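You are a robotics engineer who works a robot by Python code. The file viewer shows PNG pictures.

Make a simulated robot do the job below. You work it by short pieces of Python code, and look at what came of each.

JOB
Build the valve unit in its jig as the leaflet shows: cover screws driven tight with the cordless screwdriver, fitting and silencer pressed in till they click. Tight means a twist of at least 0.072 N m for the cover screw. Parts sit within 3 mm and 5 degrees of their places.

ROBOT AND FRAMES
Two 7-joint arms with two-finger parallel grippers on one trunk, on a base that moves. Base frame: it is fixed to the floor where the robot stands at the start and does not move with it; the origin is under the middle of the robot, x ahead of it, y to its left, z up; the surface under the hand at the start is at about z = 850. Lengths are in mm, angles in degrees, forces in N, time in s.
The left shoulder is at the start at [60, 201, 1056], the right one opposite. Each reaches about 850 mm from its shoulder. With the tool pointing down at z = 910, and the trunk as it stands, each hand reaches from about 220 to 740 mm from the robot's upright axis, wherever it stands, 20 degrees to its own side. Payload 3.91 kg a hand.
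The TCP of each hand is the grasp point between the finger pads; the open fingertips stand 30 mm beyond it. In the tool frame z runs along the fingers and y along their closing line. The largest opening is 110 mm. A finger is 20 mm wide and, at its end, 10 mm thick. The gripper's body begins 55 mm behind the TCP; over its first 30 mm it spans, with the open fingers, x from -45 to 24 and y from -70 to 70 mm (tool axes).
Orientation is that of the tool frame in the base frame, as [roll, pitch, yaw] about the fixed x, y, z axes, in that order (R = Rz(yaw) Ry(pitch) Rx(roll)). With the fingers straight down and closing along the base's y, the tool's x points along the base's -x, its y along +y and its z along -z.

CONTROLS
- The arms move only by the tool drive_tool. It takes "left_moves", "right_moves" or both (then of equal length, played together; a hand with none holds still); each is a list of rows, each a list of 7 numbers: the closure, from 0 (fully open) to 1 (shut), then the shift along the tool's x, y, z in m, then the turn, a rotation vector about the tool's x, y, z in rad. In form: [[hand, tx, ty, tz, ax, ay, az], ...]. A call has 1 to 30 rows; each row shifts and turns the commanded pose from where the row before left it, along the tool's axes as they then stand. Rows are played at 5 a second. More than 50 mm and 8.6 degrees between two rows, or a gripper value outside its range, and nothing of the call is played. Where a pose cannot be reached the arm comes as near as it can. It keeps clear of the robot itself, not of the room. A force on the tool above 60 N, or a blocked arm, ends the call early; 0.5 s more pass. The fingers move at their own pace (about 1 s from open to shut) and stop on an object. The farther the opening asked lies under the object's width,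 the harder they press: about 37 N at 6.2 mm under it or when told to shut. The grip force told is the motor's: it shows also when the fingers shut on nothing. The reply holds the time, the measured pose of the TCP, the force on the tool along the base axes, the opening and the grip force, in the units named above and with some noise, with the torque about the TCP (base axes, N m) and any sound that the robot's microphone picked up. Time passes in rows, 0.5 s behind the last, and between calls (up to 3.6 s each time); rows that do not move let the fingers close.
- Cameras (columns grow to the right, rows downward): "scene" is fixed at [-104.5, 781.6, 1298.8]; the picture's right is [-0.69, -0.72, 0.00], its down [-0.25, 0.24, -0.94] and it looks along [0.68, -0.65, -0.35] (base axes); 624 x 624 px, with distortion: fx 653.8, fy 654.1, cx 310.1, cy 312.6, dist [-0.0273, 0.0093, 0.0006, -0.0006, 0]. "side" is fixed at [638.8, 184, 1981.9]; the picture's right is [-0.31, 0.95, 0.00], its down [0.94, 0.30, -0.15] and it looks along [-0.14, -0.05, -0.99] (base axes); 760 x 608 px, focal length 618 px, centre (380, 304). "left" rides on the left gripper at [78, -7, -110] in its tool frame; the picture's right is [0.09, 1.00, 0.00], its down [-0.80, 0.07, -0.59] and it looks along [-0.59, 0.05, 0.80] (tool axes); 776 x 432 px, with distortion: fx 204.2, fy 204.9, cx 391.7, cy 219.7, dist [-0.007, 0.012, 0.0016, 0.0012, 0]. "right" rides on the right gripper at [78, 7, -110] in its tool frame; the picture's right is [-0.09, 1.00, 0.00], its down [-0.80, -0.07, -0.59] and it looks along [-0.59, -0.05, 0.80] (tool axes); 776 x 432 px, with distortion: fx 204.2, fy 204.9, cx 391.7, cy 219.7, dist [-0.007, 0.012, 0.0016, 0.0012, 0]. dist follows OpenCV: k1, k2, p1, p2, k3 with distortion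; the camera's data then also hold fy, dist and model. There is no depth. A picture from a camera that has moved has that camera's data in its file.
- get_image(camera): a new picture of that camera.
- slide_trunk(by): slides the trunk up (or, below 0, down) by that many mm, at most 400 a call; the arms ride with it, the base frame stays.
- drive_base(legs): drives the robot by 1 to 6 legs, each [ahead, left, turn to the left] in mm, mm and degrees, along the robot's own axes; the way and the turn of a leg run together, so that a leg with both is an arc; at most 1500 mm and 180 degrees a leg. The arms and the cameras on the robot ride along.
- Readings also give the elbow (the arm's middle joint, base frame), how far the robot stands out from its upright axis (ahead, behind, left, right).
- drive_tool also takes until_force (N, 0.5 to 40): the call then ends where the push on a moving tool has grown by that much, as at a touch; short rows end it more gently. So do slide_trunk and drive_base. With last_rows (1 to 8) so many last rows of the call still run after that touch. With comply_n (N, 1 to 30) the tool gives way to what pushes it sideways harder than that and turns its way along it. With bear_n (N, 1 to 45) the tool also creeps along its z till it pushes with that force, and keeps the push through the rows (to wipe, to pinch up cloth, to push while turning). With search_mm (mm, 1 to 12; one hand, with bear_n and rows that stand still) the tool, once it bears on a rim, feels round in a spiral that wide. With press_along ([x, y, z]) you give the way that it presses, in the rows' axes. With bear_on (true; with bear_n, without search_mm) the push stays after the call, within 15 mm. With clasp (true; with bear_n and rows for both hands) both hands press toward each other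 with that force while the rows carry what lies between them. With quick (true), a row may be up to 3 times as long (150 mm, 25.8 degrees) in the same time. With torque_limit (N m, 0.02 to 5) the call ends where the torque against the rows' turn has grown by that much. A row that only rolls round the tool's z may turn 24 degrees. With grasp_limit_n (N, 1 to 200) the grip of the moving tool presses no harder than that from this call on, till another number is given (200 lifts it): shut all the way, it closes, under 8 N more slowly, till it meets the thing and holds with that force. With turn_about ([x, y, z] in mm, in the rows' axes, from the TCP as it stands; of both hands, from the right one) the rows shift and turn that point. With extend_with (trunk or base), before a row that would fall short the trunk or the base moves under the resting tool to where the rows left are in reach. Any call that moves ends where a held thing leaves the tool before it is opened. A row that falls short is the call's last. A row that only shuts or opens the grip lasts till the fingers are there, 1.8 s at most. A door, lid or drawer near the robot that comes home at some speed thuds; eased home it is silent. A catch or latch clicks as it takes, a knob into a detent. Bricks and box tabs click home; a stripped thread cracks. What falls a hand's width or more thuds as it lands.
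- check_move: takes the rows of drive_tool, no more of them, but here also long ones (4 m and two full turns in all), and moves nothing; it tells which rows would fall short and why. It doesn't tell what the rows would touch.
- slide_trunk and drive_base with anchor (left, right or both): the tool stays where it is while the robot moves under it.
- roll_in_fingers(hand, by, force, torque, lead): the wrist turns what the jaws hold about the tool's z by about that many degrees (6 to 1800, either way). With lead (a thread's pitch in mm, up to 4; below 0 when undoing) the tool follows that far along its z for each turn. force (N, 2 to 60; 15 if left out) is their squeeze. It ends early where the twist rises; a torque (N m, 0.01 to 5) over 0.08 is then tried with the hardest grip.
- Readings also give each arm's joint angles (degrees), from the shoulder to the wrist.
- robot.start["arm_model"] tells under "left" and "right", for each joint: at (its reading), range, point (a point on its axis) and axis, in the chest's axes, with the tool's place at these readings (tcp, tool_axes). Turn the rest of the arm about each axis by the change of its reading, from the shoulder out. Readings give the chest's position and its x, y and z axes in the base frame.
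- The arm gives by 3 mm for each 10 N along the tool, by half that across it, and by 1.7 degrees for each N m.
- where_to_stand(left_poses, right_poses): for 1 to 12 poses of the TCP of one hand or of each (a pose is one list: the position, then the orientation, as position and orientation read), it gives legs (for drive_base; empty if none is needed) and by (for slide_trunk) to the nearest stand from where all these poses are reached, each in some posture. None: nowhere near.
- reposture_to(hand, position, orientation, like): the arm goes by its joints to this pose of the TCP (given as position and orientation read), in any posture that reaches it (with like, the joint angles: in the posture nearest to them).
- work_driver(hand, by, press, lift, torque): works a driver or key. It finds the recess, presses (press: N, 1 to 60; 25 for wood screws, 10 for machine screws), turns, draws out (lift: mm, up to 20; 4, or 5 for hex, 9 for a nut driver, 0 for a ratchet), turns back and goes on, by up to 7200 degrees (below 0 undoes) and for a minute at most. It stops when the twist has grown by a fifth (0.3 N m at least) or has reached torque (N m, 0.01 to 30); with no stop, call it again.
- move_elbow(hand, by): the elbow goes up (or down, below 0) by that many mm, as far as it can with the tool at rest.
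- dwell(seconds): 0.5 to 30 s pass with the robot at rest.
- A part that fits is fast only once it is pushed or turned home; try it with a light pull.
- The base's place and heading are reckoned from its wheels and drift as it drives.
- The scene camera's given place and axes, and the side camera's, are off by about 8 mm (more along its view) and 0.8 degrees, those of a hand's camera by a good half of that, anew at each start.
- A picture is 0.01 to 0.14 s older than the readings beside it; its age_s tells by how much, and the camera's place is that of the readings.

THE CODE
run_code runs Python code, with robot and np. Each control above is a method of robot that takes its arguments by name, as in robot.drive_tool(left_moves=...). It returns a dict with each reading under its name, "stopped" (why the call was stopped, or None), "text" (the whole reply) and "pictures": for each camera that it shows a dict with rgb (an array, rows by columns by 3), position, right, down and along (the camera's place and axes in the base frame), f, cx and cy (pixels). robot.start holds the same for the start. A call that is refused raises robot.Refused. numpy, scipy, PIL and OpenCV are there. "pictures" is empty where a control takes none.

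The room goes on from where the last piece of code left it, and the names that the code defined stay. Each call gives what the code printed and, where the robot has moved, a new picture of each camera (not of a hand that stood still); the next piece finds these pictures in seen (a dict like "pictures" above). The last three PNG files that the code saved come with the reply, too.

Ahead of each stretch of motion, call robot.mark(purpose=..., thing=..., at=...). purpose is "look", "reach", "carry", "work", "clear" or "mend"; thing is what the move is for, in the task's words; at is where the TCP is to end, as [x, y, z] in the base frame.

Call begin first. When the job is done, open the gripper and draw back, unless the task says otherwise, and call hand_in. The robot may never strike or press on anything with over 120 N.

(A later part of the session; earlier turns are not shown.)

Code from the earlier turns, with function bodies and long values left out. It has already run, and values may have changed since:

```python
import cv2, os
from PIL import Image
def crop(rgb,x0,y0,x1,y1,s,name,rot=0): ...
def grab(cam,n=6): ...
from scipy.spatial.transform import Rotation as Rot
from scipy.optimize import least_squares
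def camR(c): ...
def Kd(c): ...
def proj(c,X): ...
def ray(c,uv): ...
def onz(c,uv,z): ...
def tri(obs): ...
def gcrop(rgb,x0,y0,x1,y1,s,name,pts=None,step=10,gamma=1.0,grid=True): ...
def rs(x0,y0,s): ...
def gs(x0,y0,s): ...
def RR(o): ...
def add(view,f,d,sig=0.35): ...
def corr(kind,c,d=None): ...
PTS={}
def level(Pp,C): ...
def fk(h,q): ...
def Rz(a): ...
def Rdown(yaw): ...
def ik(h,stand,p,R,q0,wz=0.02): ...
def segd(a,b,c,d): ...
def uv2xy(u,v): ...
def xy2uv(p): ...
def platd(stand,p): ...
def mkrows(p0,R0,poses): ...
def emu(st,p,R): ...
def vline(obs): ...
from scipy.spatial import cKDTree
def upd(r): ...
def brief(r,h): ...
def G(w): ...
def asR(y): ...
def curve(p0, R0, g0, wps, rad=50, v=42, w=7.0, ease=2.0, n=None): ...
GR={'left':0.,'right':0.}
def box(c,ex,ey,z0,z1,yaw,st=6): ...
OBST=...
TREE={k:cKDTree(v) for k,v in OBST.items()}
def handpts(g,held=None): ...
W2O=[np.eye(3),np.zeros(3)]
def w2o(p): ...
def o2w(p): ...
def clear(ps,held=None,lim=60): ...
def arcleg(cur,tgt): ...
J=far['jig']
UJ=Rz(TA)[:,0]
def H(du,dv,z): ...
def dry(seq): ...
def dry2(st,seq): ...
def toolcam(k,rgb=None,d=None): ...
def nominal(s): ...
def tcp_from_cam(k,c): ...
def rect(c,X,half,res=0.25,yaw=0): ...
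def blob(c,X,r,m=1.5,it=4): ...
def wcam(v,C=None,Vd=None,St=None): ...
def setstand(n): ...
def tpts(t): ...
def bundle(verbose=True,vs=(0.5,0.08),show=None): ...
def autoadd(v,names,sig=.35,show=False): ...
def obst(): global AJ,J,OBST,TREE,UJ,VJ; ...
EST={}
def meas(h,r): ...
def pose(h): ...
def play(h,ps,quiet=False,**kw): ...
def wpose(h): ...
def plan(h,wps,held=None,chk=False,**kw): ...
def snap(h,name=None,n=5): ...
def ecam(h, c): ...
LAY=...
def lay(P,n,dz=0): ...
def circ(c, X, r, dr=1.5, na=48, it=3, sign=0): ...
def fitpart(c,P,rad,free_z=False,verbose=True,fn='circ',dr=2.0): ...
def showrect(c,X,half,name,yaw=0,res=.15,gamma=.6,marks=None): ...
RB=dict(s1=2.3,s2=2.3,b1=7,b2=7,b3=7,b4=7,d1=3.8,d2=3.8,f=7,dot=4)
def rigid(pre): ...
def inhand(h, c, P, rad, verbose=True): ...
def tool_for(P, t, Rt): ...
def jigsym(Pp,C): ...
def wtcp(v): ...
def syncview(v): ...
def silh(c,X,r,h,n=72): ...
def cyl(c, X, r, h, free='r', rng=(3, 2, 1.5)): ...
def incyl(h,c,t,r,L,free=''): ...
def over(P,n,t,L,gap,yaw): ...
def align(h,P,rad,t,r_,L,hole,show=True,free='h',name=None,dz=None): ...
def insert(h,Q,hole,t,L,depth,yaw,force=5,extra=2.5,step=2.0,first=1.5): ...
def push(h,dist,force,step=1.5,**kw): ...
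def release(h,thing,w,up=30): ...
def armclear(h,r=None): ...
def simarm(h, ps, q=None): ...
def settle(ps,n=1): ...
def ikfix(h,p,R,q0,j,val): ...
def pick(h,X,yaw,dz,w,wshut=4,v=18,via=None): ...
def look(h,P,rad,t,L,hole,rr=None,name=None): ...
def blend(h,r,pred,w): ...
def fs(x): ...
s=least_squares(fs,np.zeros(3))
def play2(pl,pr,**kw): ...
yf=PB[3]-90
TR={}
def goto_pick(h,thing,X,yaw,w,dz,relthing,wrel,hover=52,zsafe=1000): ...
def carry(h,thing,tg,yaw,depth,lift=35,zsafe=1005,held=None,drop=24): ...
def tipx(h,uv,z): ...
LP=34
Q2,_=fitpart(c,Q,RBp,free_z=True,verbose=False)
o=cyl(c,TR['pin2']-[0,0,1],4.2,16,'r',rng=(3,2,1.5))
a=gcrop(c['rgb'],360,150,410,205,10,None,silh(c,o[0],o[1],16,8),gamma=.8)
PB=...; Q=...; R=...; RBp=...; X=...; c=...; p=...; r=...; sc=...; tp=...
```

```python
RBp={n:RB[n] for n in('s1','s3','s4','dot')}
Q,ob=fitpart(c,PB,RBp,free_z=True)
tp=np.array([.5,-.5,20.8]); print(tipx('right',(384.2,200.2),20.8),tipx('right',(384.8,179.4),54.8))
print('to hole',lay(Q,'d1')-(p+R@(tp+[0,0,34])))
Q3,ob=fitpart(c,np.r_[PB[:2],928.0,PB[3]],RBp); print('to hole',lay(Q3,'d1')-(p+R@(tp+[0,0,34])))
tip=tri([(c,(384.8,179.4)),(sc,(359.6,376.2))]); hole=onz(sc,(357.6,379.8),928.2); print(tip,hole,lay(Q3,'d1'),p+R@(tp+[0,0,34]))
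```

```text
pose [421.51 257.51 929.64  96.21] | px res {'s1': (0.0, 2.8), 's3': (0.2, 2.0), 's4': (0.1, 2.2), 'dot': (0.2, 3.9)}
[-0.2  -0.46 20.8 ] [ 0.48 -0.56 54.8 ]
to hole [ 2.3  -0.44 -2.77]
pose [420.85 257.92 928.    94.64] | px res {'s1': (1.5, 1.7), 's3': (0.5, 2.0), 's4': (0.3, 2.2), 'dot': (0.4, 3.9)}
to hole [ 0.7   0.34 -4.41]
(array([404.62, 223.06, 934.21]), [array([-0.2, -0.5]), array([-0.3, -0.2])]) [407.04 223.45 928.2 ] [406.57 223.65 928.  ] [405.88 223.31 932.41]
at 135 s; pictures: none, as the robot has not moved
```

```python
Qx=Q.copy(); Qx[1]+=.4; Qx[2]=928.6
r,tg=insert('right',Qx,'d1',tp,LP,12.5,yf,force=6,extra=2,first=2.5)
```

```text
shift [ 2.3  -0.01] gap 3.8
stopped: None | t 137.6 | pos [411.5 224.3 970.4] ori [ 179.8    0.  -173.9] F [-0.1  1.5  0.9] T [0.03, 0.0, 0.02] w 6.6 gf 37.2
   q [-55.2, 55.2, -4.6, 98.8, -12.4, 42.5, 43.9] elbow [273.9, 60.5, 1405.8] chest [73.5, 160.4, 1144.7]
    right joints allow a turn about the tool's z of: [180.0, -250.0]
depth 14.1
at 138 s; pictures: scene, right, side
```

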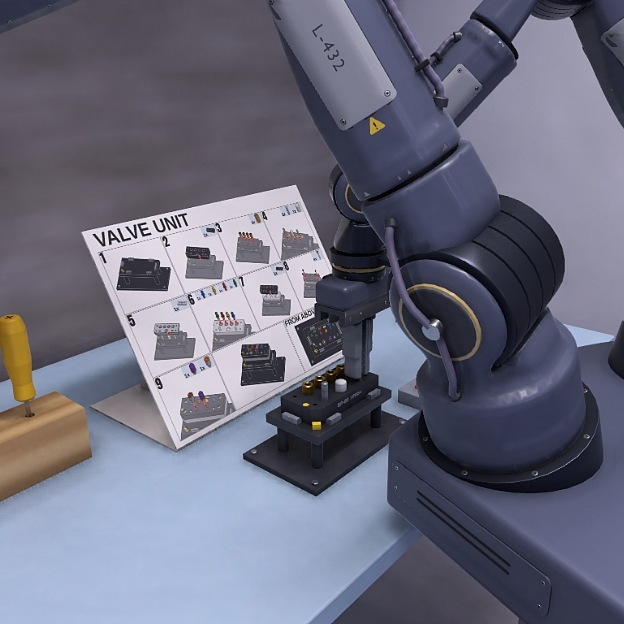

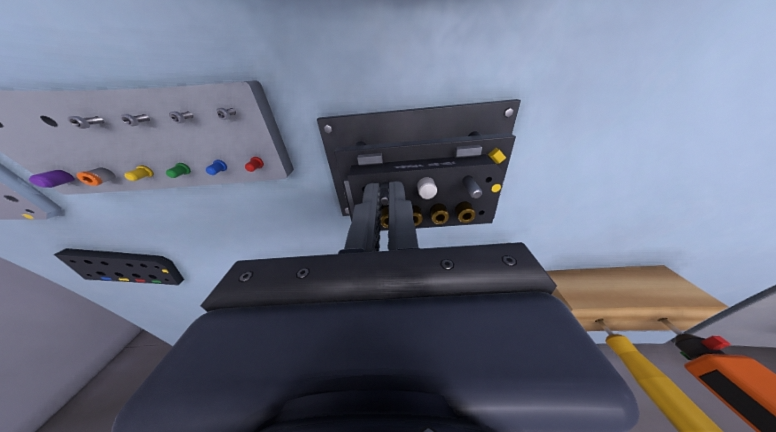

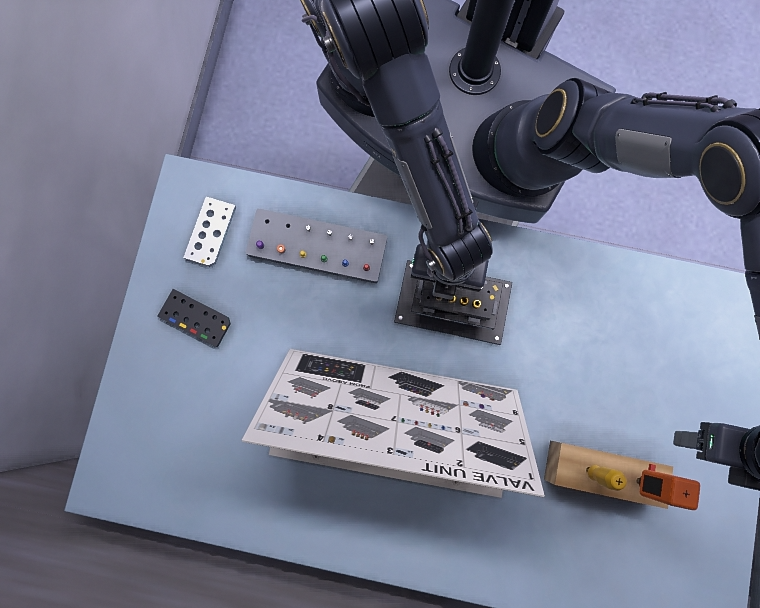

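```python
cp=np.mean([PTS[n] for n in('p_s1','p_s2','p_s3','p_s4')],0); d=PTS['p_b4']-PTS['p_b1']; PP=np.r_[cp,np.degrees(np.arctan2(d[1],d[0]))]; print(PP)
OBST['jig']=np.vstack([OBST['jig'],box(lay(PB,'d1'),4,4,928,950,AJ)]); TREE['jig']=cKDTree(OBST['jig'])
p0=wpose('right')[0]; release('right','dowel pin',14)
robot.mark(purpose='reach',thing='silver plate',at=list(map(float,w2o(cp+[0,0,21]))))
ps=settle(plan('right',[(p0+[0,0,35],yf,G(14),20),(cp+[-2,40,110],PP[3],G(74),60),(cp+[0,0,55],PP[3],G(74))])); r=play('right',ps)
RP=dict(s1=2.8,s2=2.8,b1=7.5,b2=7.5,b3=7.5,b4=7.5,d1=4.2,d2=4.2,f=7.5)
c=ecam('right',snap('right','right15')); PP,ob=fitpart(c,PP,RP,free_z=True)
s1=corr('side',grab('side',8)); sc=corr('scene',grab('scene',8))
LAY.update({n+'t':LAY[n] for n in('b1','b2','b3','b4','f','d1','d2')})
pts=[]
for n,z,rr,sg in [('b1',11.5,3.9,1),('b2',11.5,3.9,1),('b3',11.5,3.9,1),('b4',11.5,3.9,1),('f',10.5,6.6,-1),('dot',0,4,-1)]:
    o=circ(s1,lay(np.r_[PB[:2],928,PB[3]],n,z),rr,dr=2,sign=sg); pts.append((LAY[n],o[1][:2]))
L=np.array([a for a,b in pts],float); X=np.array([b for a,b in pts])
s=least_squares(lambda x:(L@Rz(x[2])[:2,:2].T+x[:2]-X).ravel(),[420,258,96]); print(s.x,s.fun.round(1),'in jig',Rz(-AJ)[:2,:2]@(s.x[:2]-J[:2]),s.x[2]-90-AJ)
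PS=np.r_[s.x[:2],928,s.x[2]]
gcrop(sc['rgb'],275,355,385,415,11,'b.png',proj(sc,[lay(PS,n,11.5) for n in('b1','b2','b3','b4','f')]+[lay(PS,n,21) for n in('d1','d2')]+[lay(PS,n) for n in('s1','s2','s3','s4','dot')]),gamma=.7);
```

```text
[ 434.23 -214.71  858.81    0.62]
14 rows; clear {'jig': (3, 0), 'tray': (26, 12), 'table': (37, 13)}
stopped: None | t 142.8 | pos [ 441.8 -215.4  915.2] ori [ 180.     0.2 -179.1] F [ 0.9 -0.7 -0.1] T [-0.03, 0.0, 0.02] w 73.6 gf 0.0
   q [2.1, 39.8, -14.2, 106.6, -20.4, 31.4, -8.8] elbow [275.8, -193.2, 1384.9] chest [72.4, 158.8, 1145.6]
    right joints allow a turn about the tool's z of: [250.0, -190.0]
pose [ 435.21 -215.49  858.17    0.94] | px res {'s1': (0.1, 2.7), 's2': (0.1, 2.7), 'b1': (0.1, 7.5), 'b2': (0.2, 7.5), 'b3': (0.2, 7.5), 'b4': (0.3, 7.1), 'd1': (0.1, 4.2), 'd2': (0.9, 3.6), 'f': (0.2, 7.6)}
code26:22: RuntimeWarning: invalid value encountered in log
  s=cv2.remap(img,uv[...,0],uv[...,1],cv2.INTER_CUBIC); s=np.log(s+15)
Traceback (most recent call last):
  File "code69", line 13, in <module>
    o=circ(s1,lay(np.r_[PB[:2],928,PB[3]],n,z),rr,dr=2,sign=sg); pts.append((LAY[n],o[1][:2]))
  File "code26", line 27, in circ
    s_=least_squares(lambda x:W*(U[:,:2]@x[:2]+x[2]-e),np.zeros(3),loss='cauchy',f_scale=.25)
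ValueError: Residuals are not finite in the initial point.
at 143 s; pictures: scene, right, side
```

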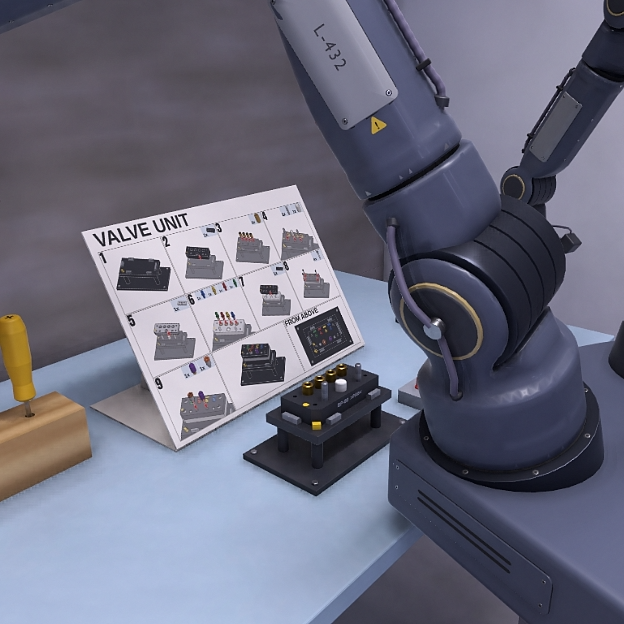

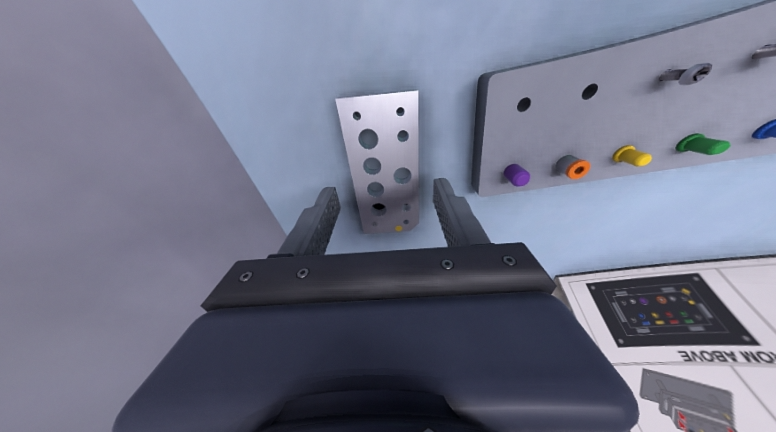

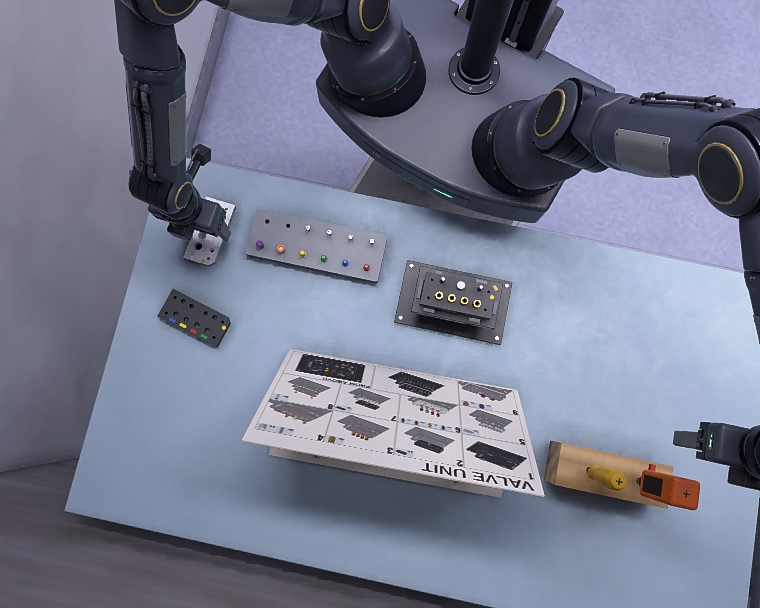

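```python
_circ=circ
def circ(c,*a,**k):
    c=dict(c); c['rgb']=np.maximum(c['rgb'],1).astype(np.float32)*.85+25
    return _circ(c,*a,**k) if False else _circ({**c,'rgb':c['rgb']},*a,**k)
pts=[]
for n,z,rr,sg in [('b1',11.5,3.9,1),('b2',11.5,3.9,1),('b3',11.5,3.9,1),('b4',11.5,3.9,1),('f',10.5,6.6,-1),('dot',0,4,-1)]:
    o=circ(s1,lay(np.r_[PB[:2],928,PB[3]],n,z),rr,dr=2,sign=sg); pts.append((LAY[n],o[1][:2]))
L=np.array([a for a,b in pts],float); X=np.array([b for a,b in pts])
s=least_squares(lambda x:(L@Rz(x[2])[:2,:2].T+x[:2]-X).ravel(),[420,258,96]); print(s.x,s.fun.round(1),'in jig',Rz(-AJ)[:2,:2]@(s.x[:2]-J[:2]),s.x[2]-90-AJ)
PS=np.r_[s.x[:2],928,s.x[2]]
gcrop(sc['rgb'],275,355,385,415,9,'b.png',proj(sc,[lay(PS,n,11.5) for n in('b1','b2','b3','b4','f')]+[lay(PS,n,21) for n in('d1','d2')]+[lay(PS,n) for n in('s1','s2','s3','s4','dot')]),gamma=.7)
a=gcrop(c['rgb'],345,150,435,245,6,None,gamma=.8); b=gcrop(s1['rgb'],175,215,235,272.5,10,None,gamma=.8)
Image.fromarray(np.hstack([a,b[:a.shape[0]]])).save('a.png')
M=cv2.getPerspectiveTransform(np.float32([[586,283],[697,272],[762,345],[618,348]]),np.float32([[850,550],[50,550],[50,50],[850,50]]))
Image.fromarray((255*(cv2.warpPerspective(c['rgb'],M,(900,600),flags=cv2.INTER_CUBIC)/255.)**.7).astype(np.uint8)).save('c.png')
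```

```text
[420.19 258.34  95.69] [-0.   0.5 -0.1 -0.1 -0.1 -0.4 -0.1  0.   0.3  0.   0.1 -0.1] in jig [-0.07 -0.8 ] -0.13660960240909503
at 143 s; pictures: b.png, a.png, c.png
```

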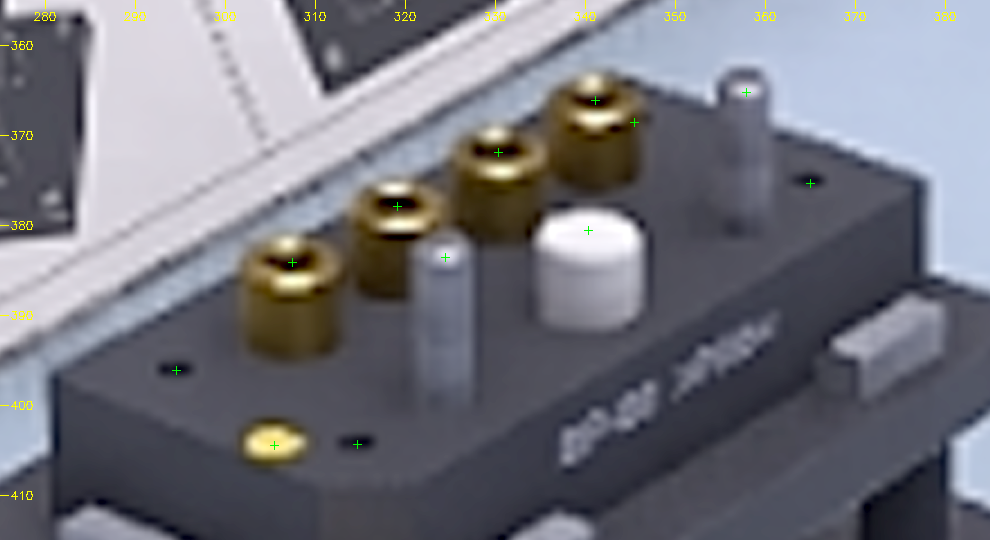

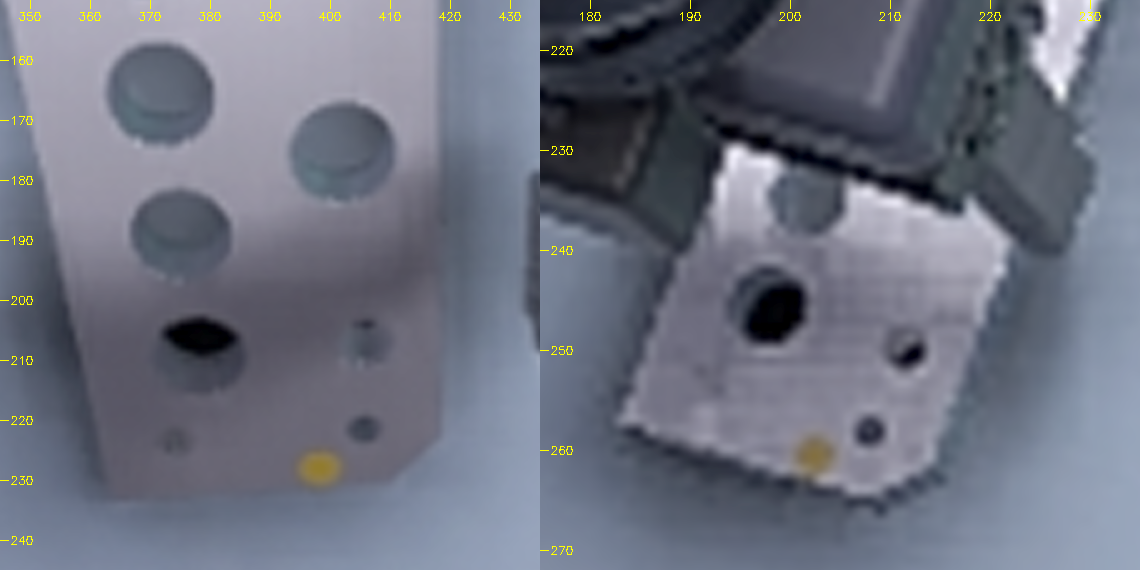

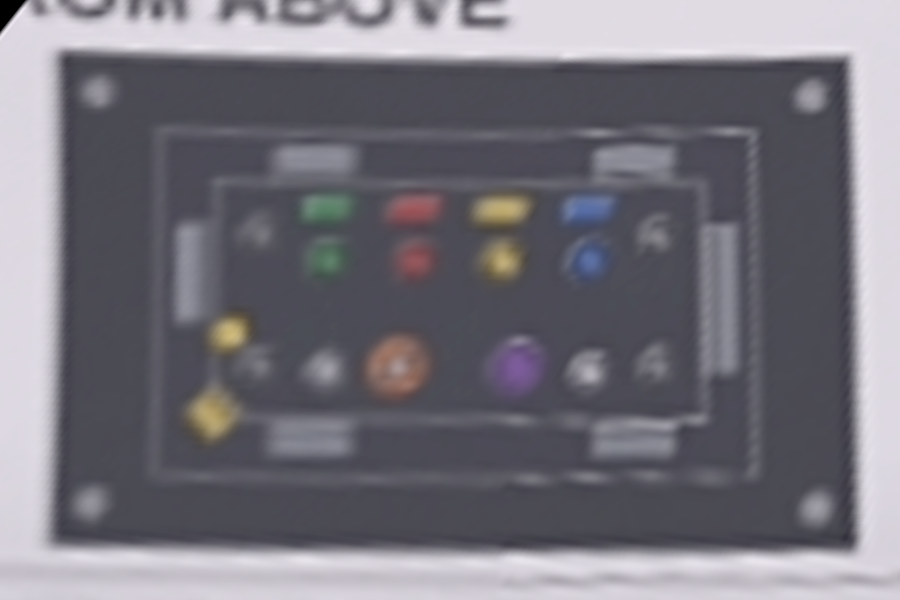

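```python
r=pick('right',PP[:3],PP[3],22,68,wshut=46,v=18)
c=ecam('right',snap('right')); RPh={n:RP[n] for n in('s1','s2','b1','b2','d1','f')}
tb,Rb,Q=inhand('right',c,PP,RPh); print(tb)
if 55<r['right_grip_width']<60:
    pj,yp=tool_for(np.r_[PS[:2],928+12,PS[3]],tb,Rb); tg=pj+[0,0,28]; g=GR['right']; p0=wpose('right')[0]
    robot.mark(purpose='carry',thing='silver plate',at=list(map(float,w2o(pj))))
    W=[(p0+[0,0,75],PP[3],g,35),([430,20,1005],55,g,80),(tg+[0,-15,18],yp,g,18),(tg,yp,g)]
    r=play('right',settle(plan('right',W,box((0,0),62,29,22,34,0),v=36,w=6)))
    c=ecam('right',snap('right','right16'))
    gcrop(c['rgb'],280,10,500,250,5,'a.png',proj(c,[PTS[n] for n in PTS if n.startswith('j_')]+[lay(PS,(-62,b)) for b in(-29,29)]),gamma=.7)
```

```text
4 rows; clear {'tray': (28, 1), 'table': (3, 3)}
stopped: None | t 144.7 | pos [ 437.2 -215.   880.3] ori [-180.     0.  -178.7] F [-0.5 -0.1  2.3] T [0.1, -0.04, 0.03] w 57.5 gf 37.2
   q [3.8, 45.0, -14.6, 106.2, -21.1, 26.4, -8.9] elbow [296.9, -197.2, 1365.0] chest [72.4, 158.8, 1145.6]
    right joints allow a turn about the tool's z of: [250.0, -200.0]
pose [ 435.86 -215.62  859.32    0.71] | px res {'s1': (0.1, 2.8), 's2': (0.1, 2.9), 'b1': (0.1, 7.5), 'b2': (0.1, 7.5), 'd1': (0.1, 4.2), 'f': (0.1, 7.8)}
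[-1.18 -0.33 20.89]
21 rows; clear {'tray': (40, 0), 'table': (8, 0), 'jig': (5, 20)}
stopped: None | t 149.4 | pos [421.3 257.7 988.6] ori [-180.    -0.1  -84. ] F [ 0.1 -0.4 -1.3] T [-0.02, -0.05, -0.01] w 57.5 gf 36.5
   q [-43.5, 58.6, 16.4, 91.0, -32.6, 53.6, -29.6] elbow [317.1, 28.9, 1376.8] chest [73.3, 160.4, 1145.3]
    right joints allow a turn about the tool's z of: [260.0, -160.0]
at 149 s; pictures: scene, right, side, a.png
```

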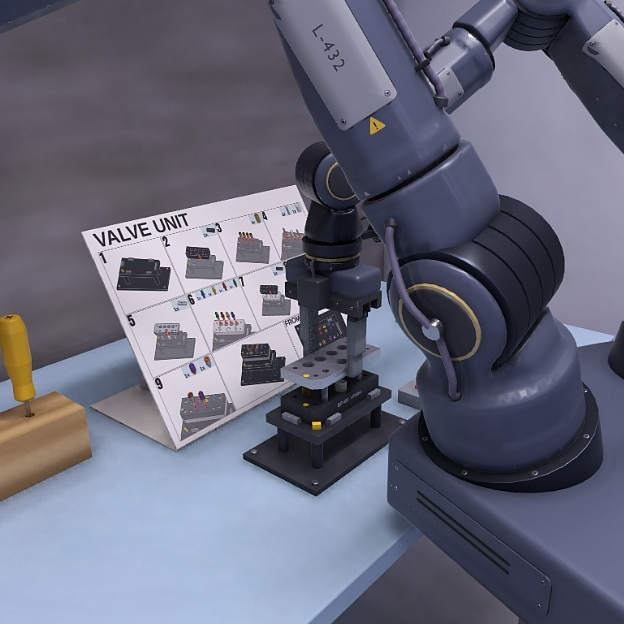

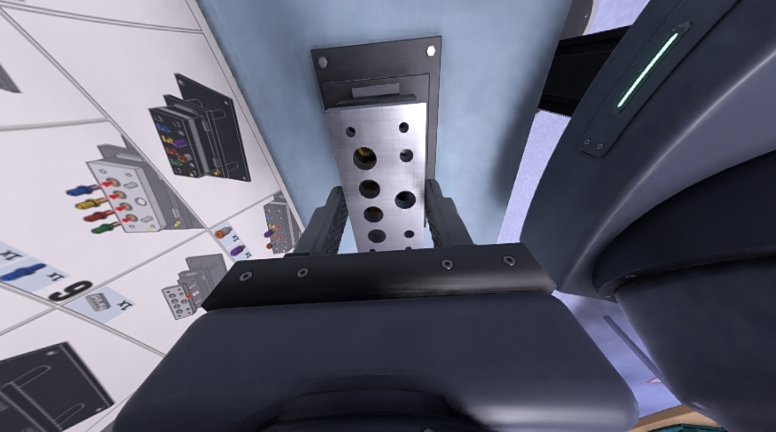

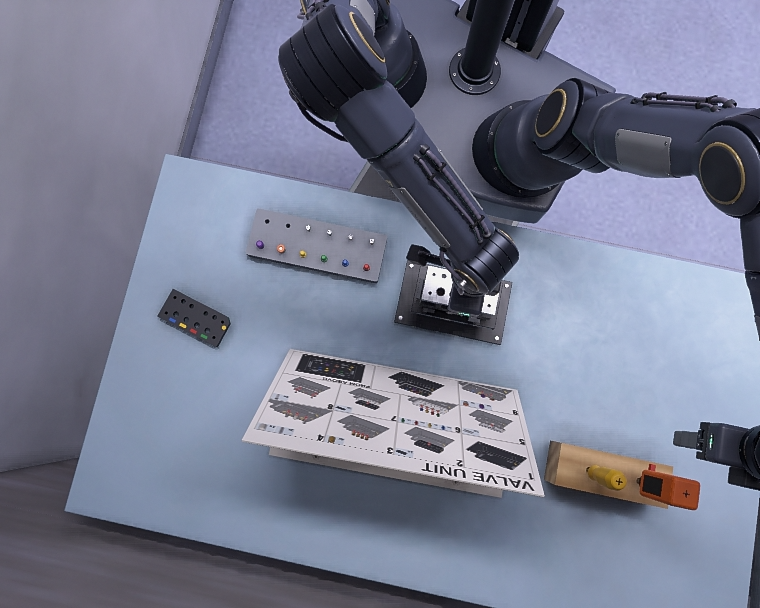

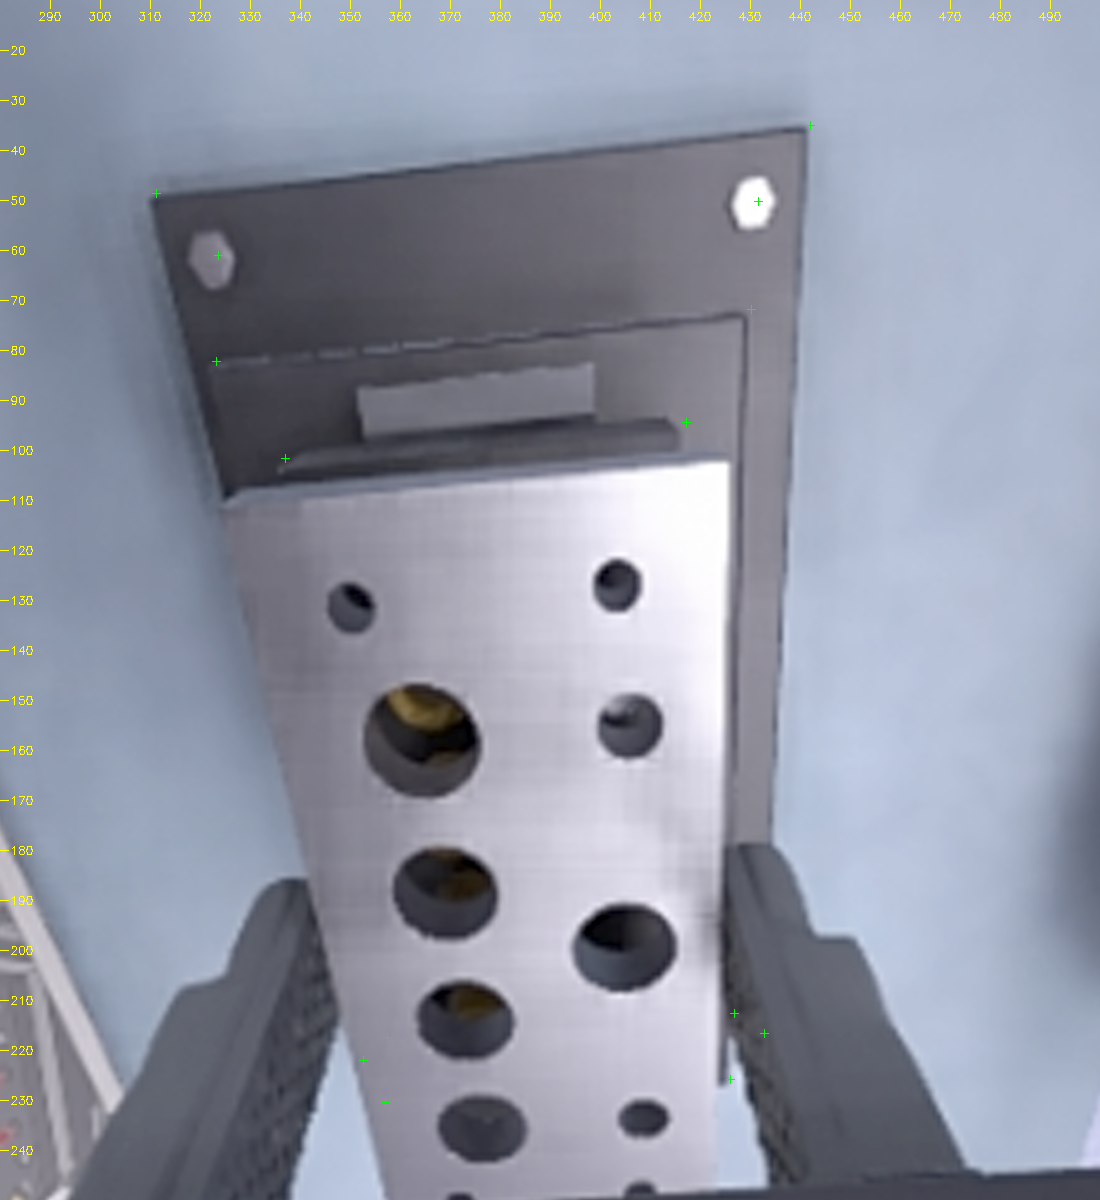

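```python
def handfix(h,c,obs,sig=.35,tilt=.12):
    p,R=wpose(h); t=toolcam(h)
    def cam(x):
        R2=Rot.from_rotvec(np.radians(x[3:])).as_matrix()@R; o=dict(t); o['position']=p+x[:3]+R2@t['position']
        for a in('right','down','along'): o[a]=R2@t[a]
        return o,R2
    Xs=np.array([PTS[n] if isinstance(n,str) else n for n,_ in obs]); U=np.array([u for _,u in obs])
    s=least_squares(lambda x:np.r_[(proj(cam(x)[0],Xs)-U).ravel()/sig,x[:3]/2,x[3:]/[tilt,tilt,.2]],np.zeros(6),loss='soft_l1',f_scale=2)
    print('hand fix',s.x,'res',(s.fun[:-6]*sig).round(1)); EST[h]=(w2o(p+s.x[:3]),W2O[0]@cam(s.x)[1])
f=gs(280,10,5)
handfix('right',c,[('j_bfr',f(212,260)),('j_bnr',f(753,202)),('j_pfr',f(150,199)),('j_pnr',f(807,128)),('j_tnr',f(747,315)),('j_tfr',f(210,362))])
c=ecam('right',c); p,R=wpose('right')
RPh={n:RP[n] for n in('s1','s2','b1','b2','b3','d1','d2','f')}
tb,Rb,Q=inhand('right',c,np.r_[p+R@tb,PS[3]],RPh); print(tb,'offset',Rz(-AJ)@(Q[:3]-PS[:3]),Q[3]-PS[3])
sc=corr('scene',grab('scene',6))
gcrop(sc['rgb'],275,335,390,410,10,'a.png',proj(sc,[lay(Q,n) for n in('b2','b3','b4','f','s3','s4','d2','dot','s2')]+[lay(Q,q,dz) for q in[(61,-29),(61,20),(52,29),(-61,29)] for dz in(0,-11.5)]),gamma=.7);
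```

```text
hand fix [-0.72 -0.52 -1.23 -0.02  0.02 -0.05] res [ 0.2 -0.2  0.1  0.4  0.1 -0.4 -0.1 -0.1 -0.1 -0.4 -0.1  0.8]
pose [419.06 258.3  966.42  95.66] | px res {'s1': (0.1, 2.8), 's2': (0.1, 2.8), 'b1': (0.1, 7.5), 'b2': (0.1, 7.3), 'b3': (0.0, 7.3), 'd1': (0.1, 4.1), 'd2': (0.1, 4.0), 'f': (0.1, 7.4)}
[-1.23 -0.32 21.04] offset [-1.13  0.08 38.42] -0.03261694165749418
at 149 s; pictures: a.png
```

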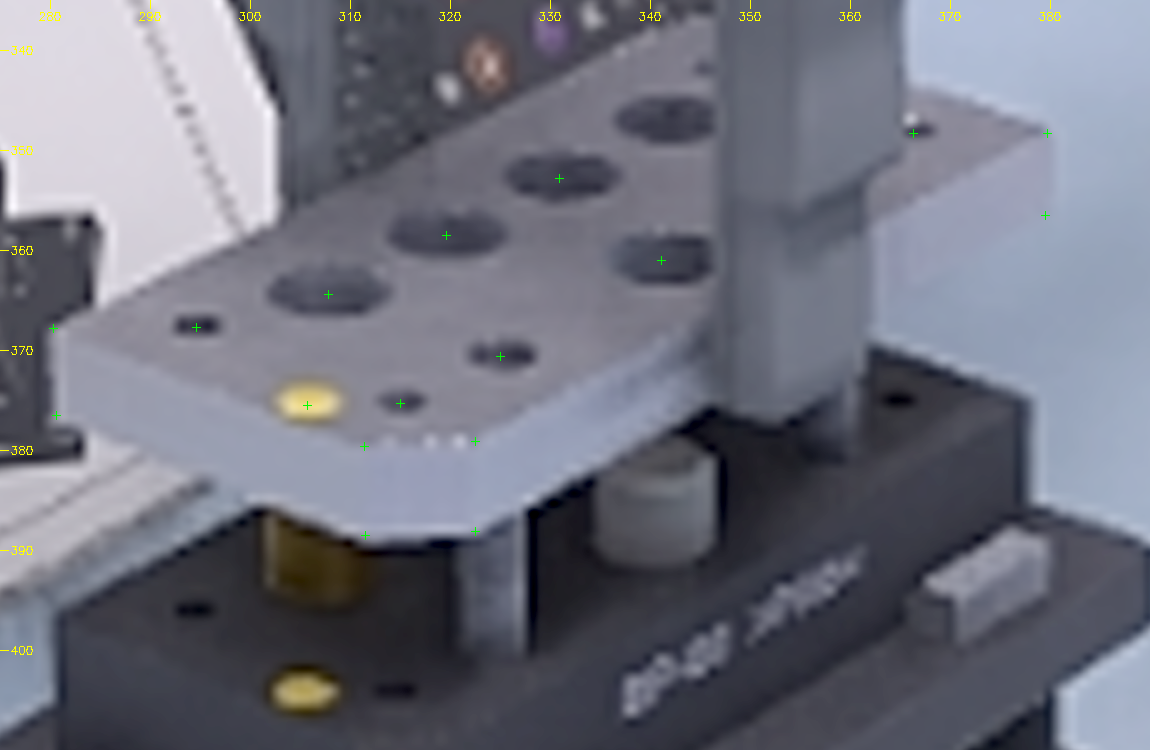

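```python
def seat(h,P,tb,Rb,force=6,step=2.5,extra=3,first=3):
    pj,y=tool_for(P,tb,Rb); gap=wpose(h)[0][2]-pj[2]; g=GR[h]
    zs=[gap-first*.4,gap-first]+list(np.arange(gap-first-1.5,-extra-step+.01,-step))
    r=play(h,[(w2o(pj+[0,0,z]),W2O[0]@Rdown(y),g) for z in zs],until_force=force); print('above seat %.1f'%(wpose(h)[0][2]-pj[2])); return r,pj
r,pj=seat('right',np.r_[PS[:2],940,PS[3]],tb,Rb)
sc=corr('scene',grab('scene',6)); Qp=np.r_[PS[:2],940,PS[3]]
gcrop(sc['rgb'],275,345,390,420,9,'a.png',proj(sc,[lay(Qp,n) for n in('b2','b3','b4','f','s3','s4','d2','dot','s2')]),gamma=.7);
```

```text
stopped: stopped in row 13 (right hand): the force on the tool changed by as much as was asked; the commanded pose now lies on the row's line, as far along as the tool got | t 152.7 | pos [422.5 257.8 961.7] ori [-180.    -0.1  -84. ] F [1.7 1.4 0. ] T [0.06, 0.01, 0.01] w 57.5 gf 37.6
   q [-43.4, 61.4, 15.1, 91.5, -33.9, 50.2, -28.8] elbow [325.2, 35.8, 1366.0] chest [73.4, 160.7, 1145.3]
    right joints allow a turn about the tool's z of: [260.0, -160.0] / stopped in row 13 (right hand): the force on the tool changed by as much as was asked; the commanded pose now lies on the row's line, as far along as the tool got
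above seat 0.7
at 153 s; pictures: scene, right, side, a.png
```

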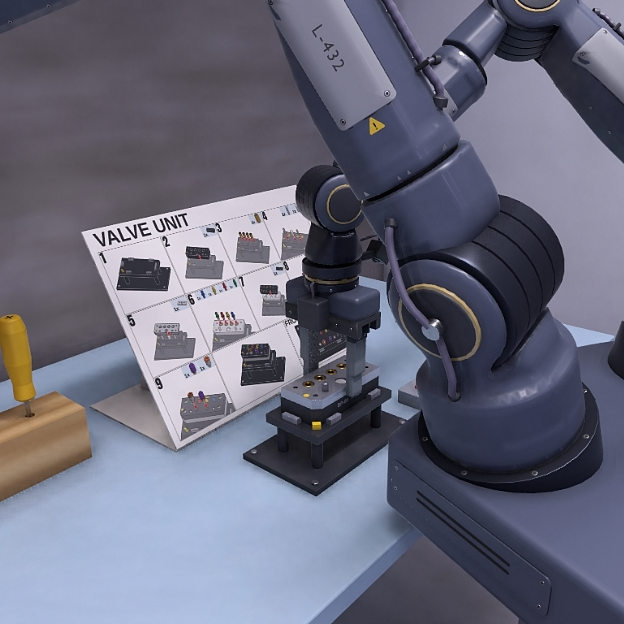

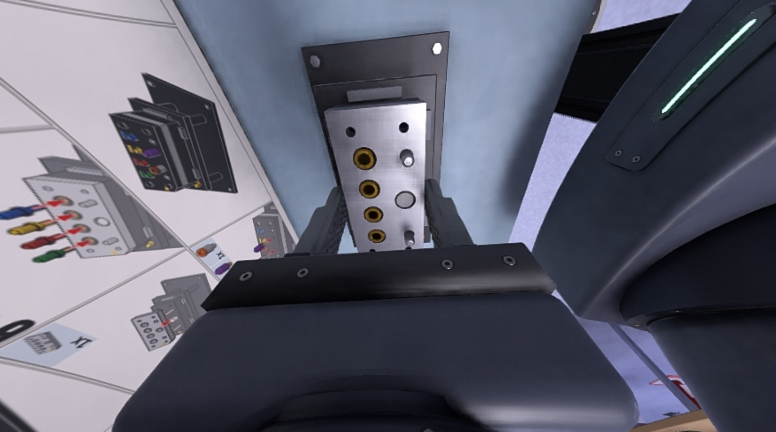

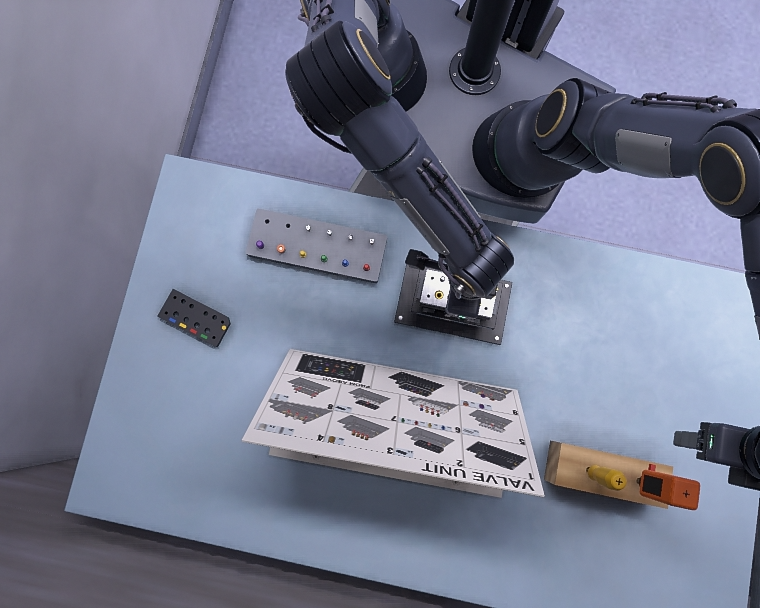

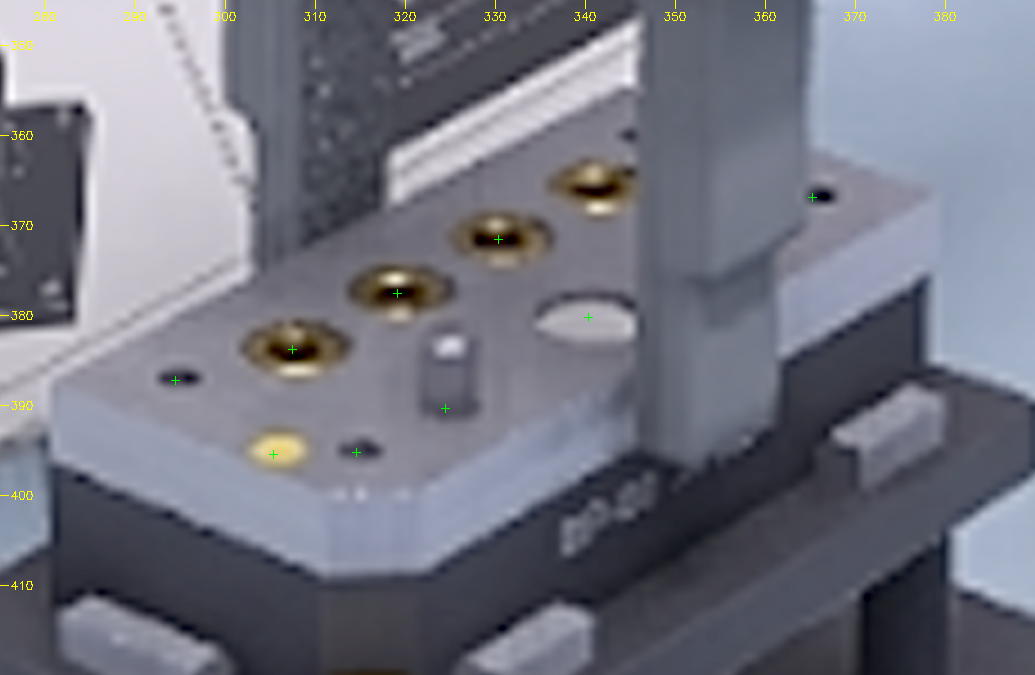

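```python
OBST['jig']=np.vstack([OBST['jig'],box(PS,29,62,928,940,AJ)]); TREE['jig']=cKDTree(OBST['jig'])
ys=PS[3]
r=goto_pick('right','green spool',TR['green'],ys,22,21,'silver plate',67,hover=50,zsafe=1000)
c=ecam('right',snap('right','right17'))
gcrop(c['rgb'],350,40,430,240,6,'a.png',proj(c,[TR[n] for n in TR]+[np.r_[TR[n][:2],866] for n in TR]),gamma=.8);
```

```text
10 rows; clear {'jig': (5, 0), 'tray': (13, 9), 'table': (56, 9)}
stopped: None | t 156.1 | pos [424.1   8.2 933. ] ori [179.8   0.2 -83.7] F [-0.3  0.3 -0.3] T [0.0, -0.04, 0.01] w 22.6 gf 0.1
   q [-15.0, 44.1, 6.8, 116.8, -43.9, 34.8, -48.7] elbow [298.3, -126.0, 1394.2] chest [73.8, 159.4, 1145.2]
    right joints allow a turn about the tool's z of: [310.0, -140.0]
at 156 s; pictures: scene, right, side, a.png
```

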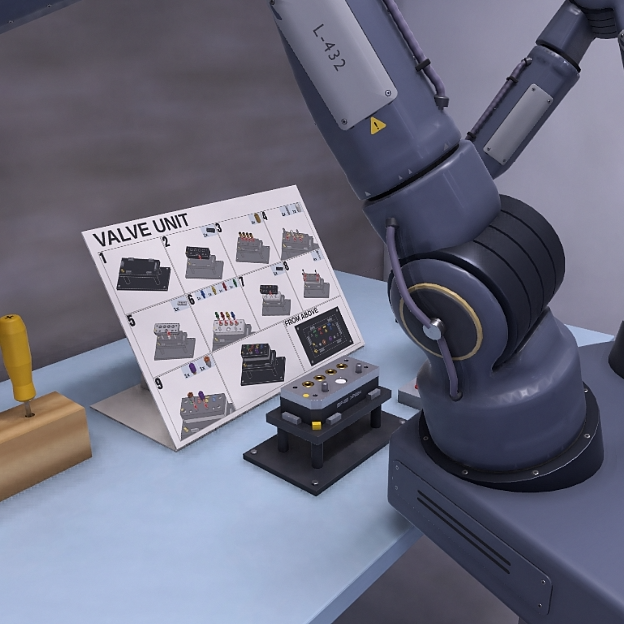

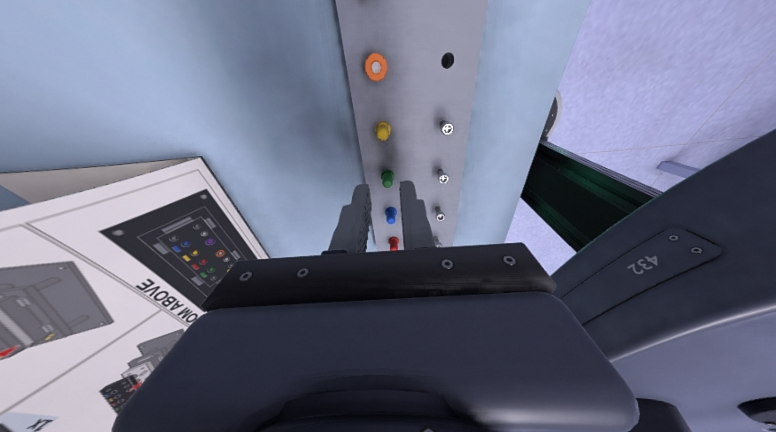

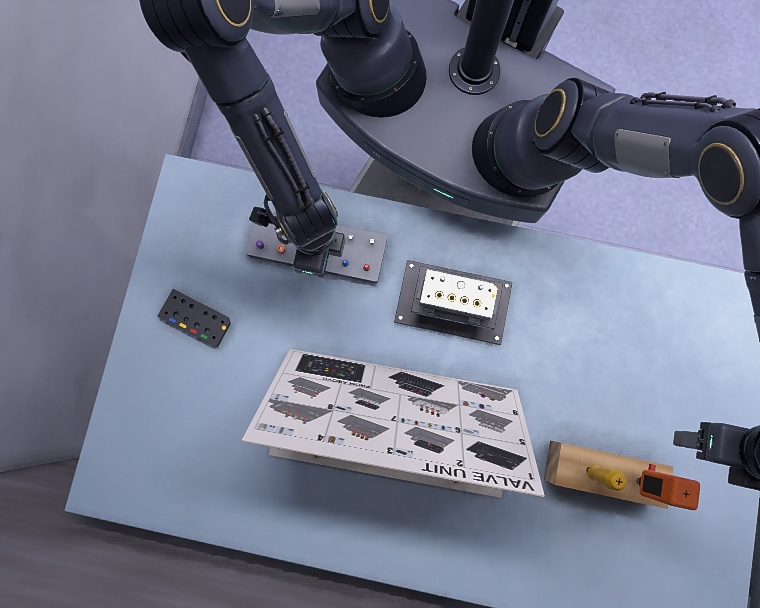

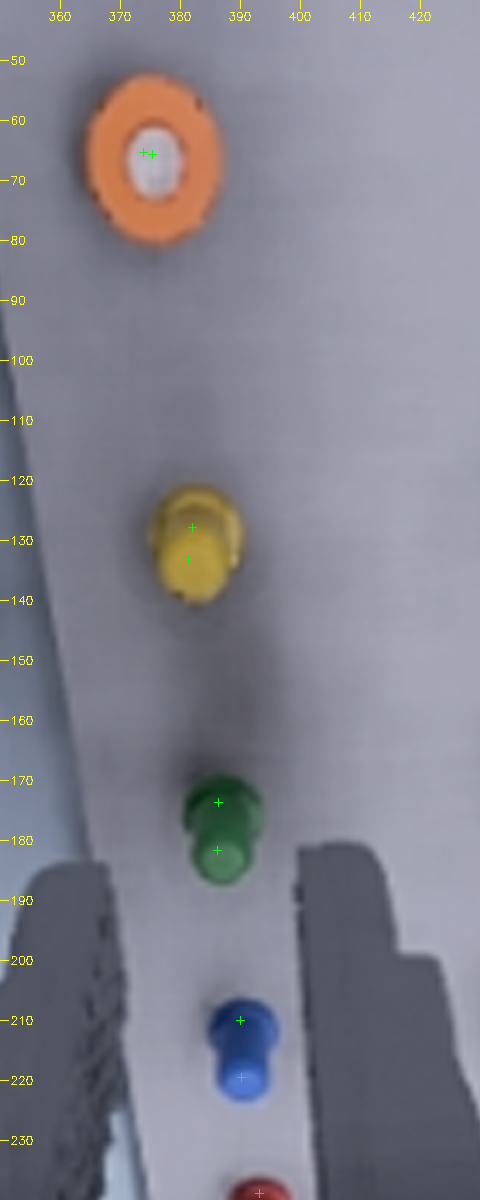

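```python
HUE=dict(green=(-.5,1,-.5),red=(1,-.5,-.5),blue=(-.7,-.2,.9),yellow=(.55,.35,-.9),sil=(.3,-.9,.6),fit=(1,-.1,-.9))
def revfit(c,X,prof,col,axis=np.array([0,0,-1.]),lean=False,freeL=False,show=None,marg=6):
    X=np.array(X,float); img=c['rgb'].astype(np.float32)
    def discs(x):
        pr=np.array(prof,float)
        if freeL: pr[-2:,0]+=x[4]
        s=np.concatenate([np.linspace(pr[i],pr[i+1],max(2,int((prof[i+1][0]-prof[i][0])/.7)+2)) for i in range(len(pr)-1)])
        a=axis+(np.r_[x[2:4],0] if lean else 0); C=X+np.r_[x[:2],0]+s[:,:1]*a
        u=proj(c,C); A=np.stack([proj(c,C+[1,0,0])-u,proj(c,C+[0,1,0])-u],-1)
        return u,np.linalg.inv(A),s[:,1],np.sqrt(abs(np.linalg.det(A)))
    u,_,rr,sc_=discs(np.zeros(5)); m=(rr*sc_).max()+marg
    x0,y0=(u.min(0)-m).astype(int); x1,y1=(u.max(0)+m).astype(int)+1
    pat=img[y0:y1,x0:x1]; ch=(pat/(pat.sum(2,keepdims=True)+40))@np.array(HUE[col])
    lo,hi=np.percentile(ch,35),np.percentile(ch,93); M=np.clip(((ch-lo)/(hi-lo)-.15)/.55,0,1)
    gx,gy=np.meshgrid(np.arange(x0,x1),np.arange(y0,y1)); Pq=np.c_[gx.ravel(),gy.ravel()].astype(float)
    def model(x,w):
        u,Ai,rr,sc_=discs(x); d=np.einsum('kij,nkj->nki',Ai,Pq[:,None]-u[None]); sd_=((np.linalg.norm(d,axis=2)-rr)*sc_).min(1)
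        return 1/(1+np.exp(np.clip(sd_/w,-30,30)))
    x=np.zeros(5)
    for w in(1.2,.4):
        s=least_squares(lambda x:np.r_[model(x,w)-M.ravel(),x[2:4]*8,x[4]*.02],x,diff_step=None,x_scale=[1,1,.03,.03,2]); x=s.x
    im=None
    if show:
        im=gcrop(c['rgb'],x0,y0,x1,y1,10,None,gamma=.7,grid=False); mm=cv2.warpAffine(model(x,.4).reshape(M.shape).astype(np.float32),np.array([[10,0,0],[0,10,0.]]),im.shape[1::-1],flags=cv2.INTER_CUBIC)
        cs,_=cv2.findContours((mm>.5).astype(np.uint8),cv2.RETR_EXTERNAL,cv2.CHAIN_APPROX_NONE); cv2.drawContours(im,cs,-1,(255,255,255),1)
    return X+np.r_[x[:2],0],x[2:],round(float(np.sqrt((s.fun**2).mean())),3),im
def hs(ims,name='a.png'):
    H_=max(i.shape[0] for i in ims); Image.fromarray(np.hstack([np.pad(i,((0,H_-i.shape[0]),(0,4),(0,0))) for i in ims])).save(name)
SP=[(0,3.2),(1,4),(14.5,4),(14.5,5.9),(17,5.9)]
ZS=883.0
o=revfit(c,np.r_[TR['green'][:2],ZS],SP,'green',show=True); print(o[:3]); ims=[o[3]]
for n in('yellow','blue'): o2=revfit(c,np.r_[TR[n][:2],ZS],SP,n,show=True); print(n,o2[:3],TR[n]); ims.append(o2[3])
X=o[0]
if np.linalg.norm(X[:2]-TR['green'][:2])<4:
    r=pick('right',X,ys,21,18,wshut=1,v=18); p,R=wpose('right'); tp=R.T@(X-p); print(tp)
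    c=ecam('right',snap('right')); o=revfit(c,p+R@[0,0,tp[2]],SP,'green',show=True); tp=R.T@(o[0]-p); print('in hand',tp,o[1:3]); ims.append(o[3])
    if 6<r['right_grip_width']<9.5:
        Qp=np.r_[421.2,258.3,940,ys]; tg=over(Qp,'b4',tp,35,6,ys)
        r=carry('right','green spool',tg,ys,20,lift=22,zsafe=1020,held=box((0,0),6,6,21,56,0))
        RS=dict(s1=2.8,s2=2.8,b1=3.9,b2=3.9,b3=3.9,f=7.2)
        Q,c=look('right',Qp,RS,tp,35,'b4'); p,R=wpose('right')
        ims.append(gcrop(c['rgb'],360,160,410,215,9,None,proj(c,[p+R@(tp+[0,0,z]) for z in(0,17,28,32,36)]),gamma=.7))
        sc=corr('scene',grab('scene',4)); ims.append(gcrop(sc['rgb'],290,340,330,395,9,None,proj(sc,[p+R@(tp+[0,0,z]) for z in(17,28,32,36)]),gamma=.7))
hs(ims)
```

```text
(array([419.65,   9.08, 883.  ]), array([0., 0., 0.]), 0.044)
yellow (array([423.59, -30.56, 883.  ]), array([0., 0., 0.]), 0.091) [424.21 -31.62 883.4 ]
blue (array([415.74,  49.01, 883.  ]), array([0., 0., 0.]), 0.051) [416.3   47.49 882.45]
4 rows; clear {'tray': (1, 3), 'table': (27, 3)}
stopped: None | t 158.0 | pos [422.2   9.9 905.2] ori [-180.    -0.1  -84.1] F [1.4 0.7 0.8] T [0.0, -0.05, -0.01] w 7.5 gf 37.2
   q [-16.6, 48.5, 3.4, 116.8, -47.2, 30.1, -45.0] elbow [321.5, -111.4, 1382.1] chest [73.9, 159.6, 1145.2]
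    right joints allow a turn about the tool's z of: [310.0, -140.0]
[ 0.3  -0.04 21.42]
in hand [ 0.59 -0.85 21.42] (array([0., 0., 0.]), 0.16)
12 rows; clear {'tray': (2, 1), 'table': (10, 0), 'jig': (6, 11)}
stopped: None | t 161.1 | pos [ 429.   293.3 1001.3] ori [179.9  -0.2 -84.1] F [-0.2 -0.5  0.4] T [0.0, 0.0, 0.01] w 7.4 gf 36.7
   q [-46.4, 61.5, 17.2, 83.2, -30.8, 58.6, -29.9] elbow [318.9, 46.0, 1370.6] chest [73.0, 160.2, 1145.7]
    right joints allow a turn about the tool's z of: [260.0, -160.0]
pose [421.51 260.57 941.56  95.37] | px res {'s1': (0.2, 2.8), 's2': (0.3, 2.8), 'b1': (0.6, 4.0), 'b2': (0.2, 4.0), 'b3': (0.2, 4.0), 'f': (0.4, 7.7)}
to hole [ 0.34  1.8  -3.65] part off [ 0.31  2.27  1.56 -0.32]
at 161 s; pictures: scene, right, side, a.png
```

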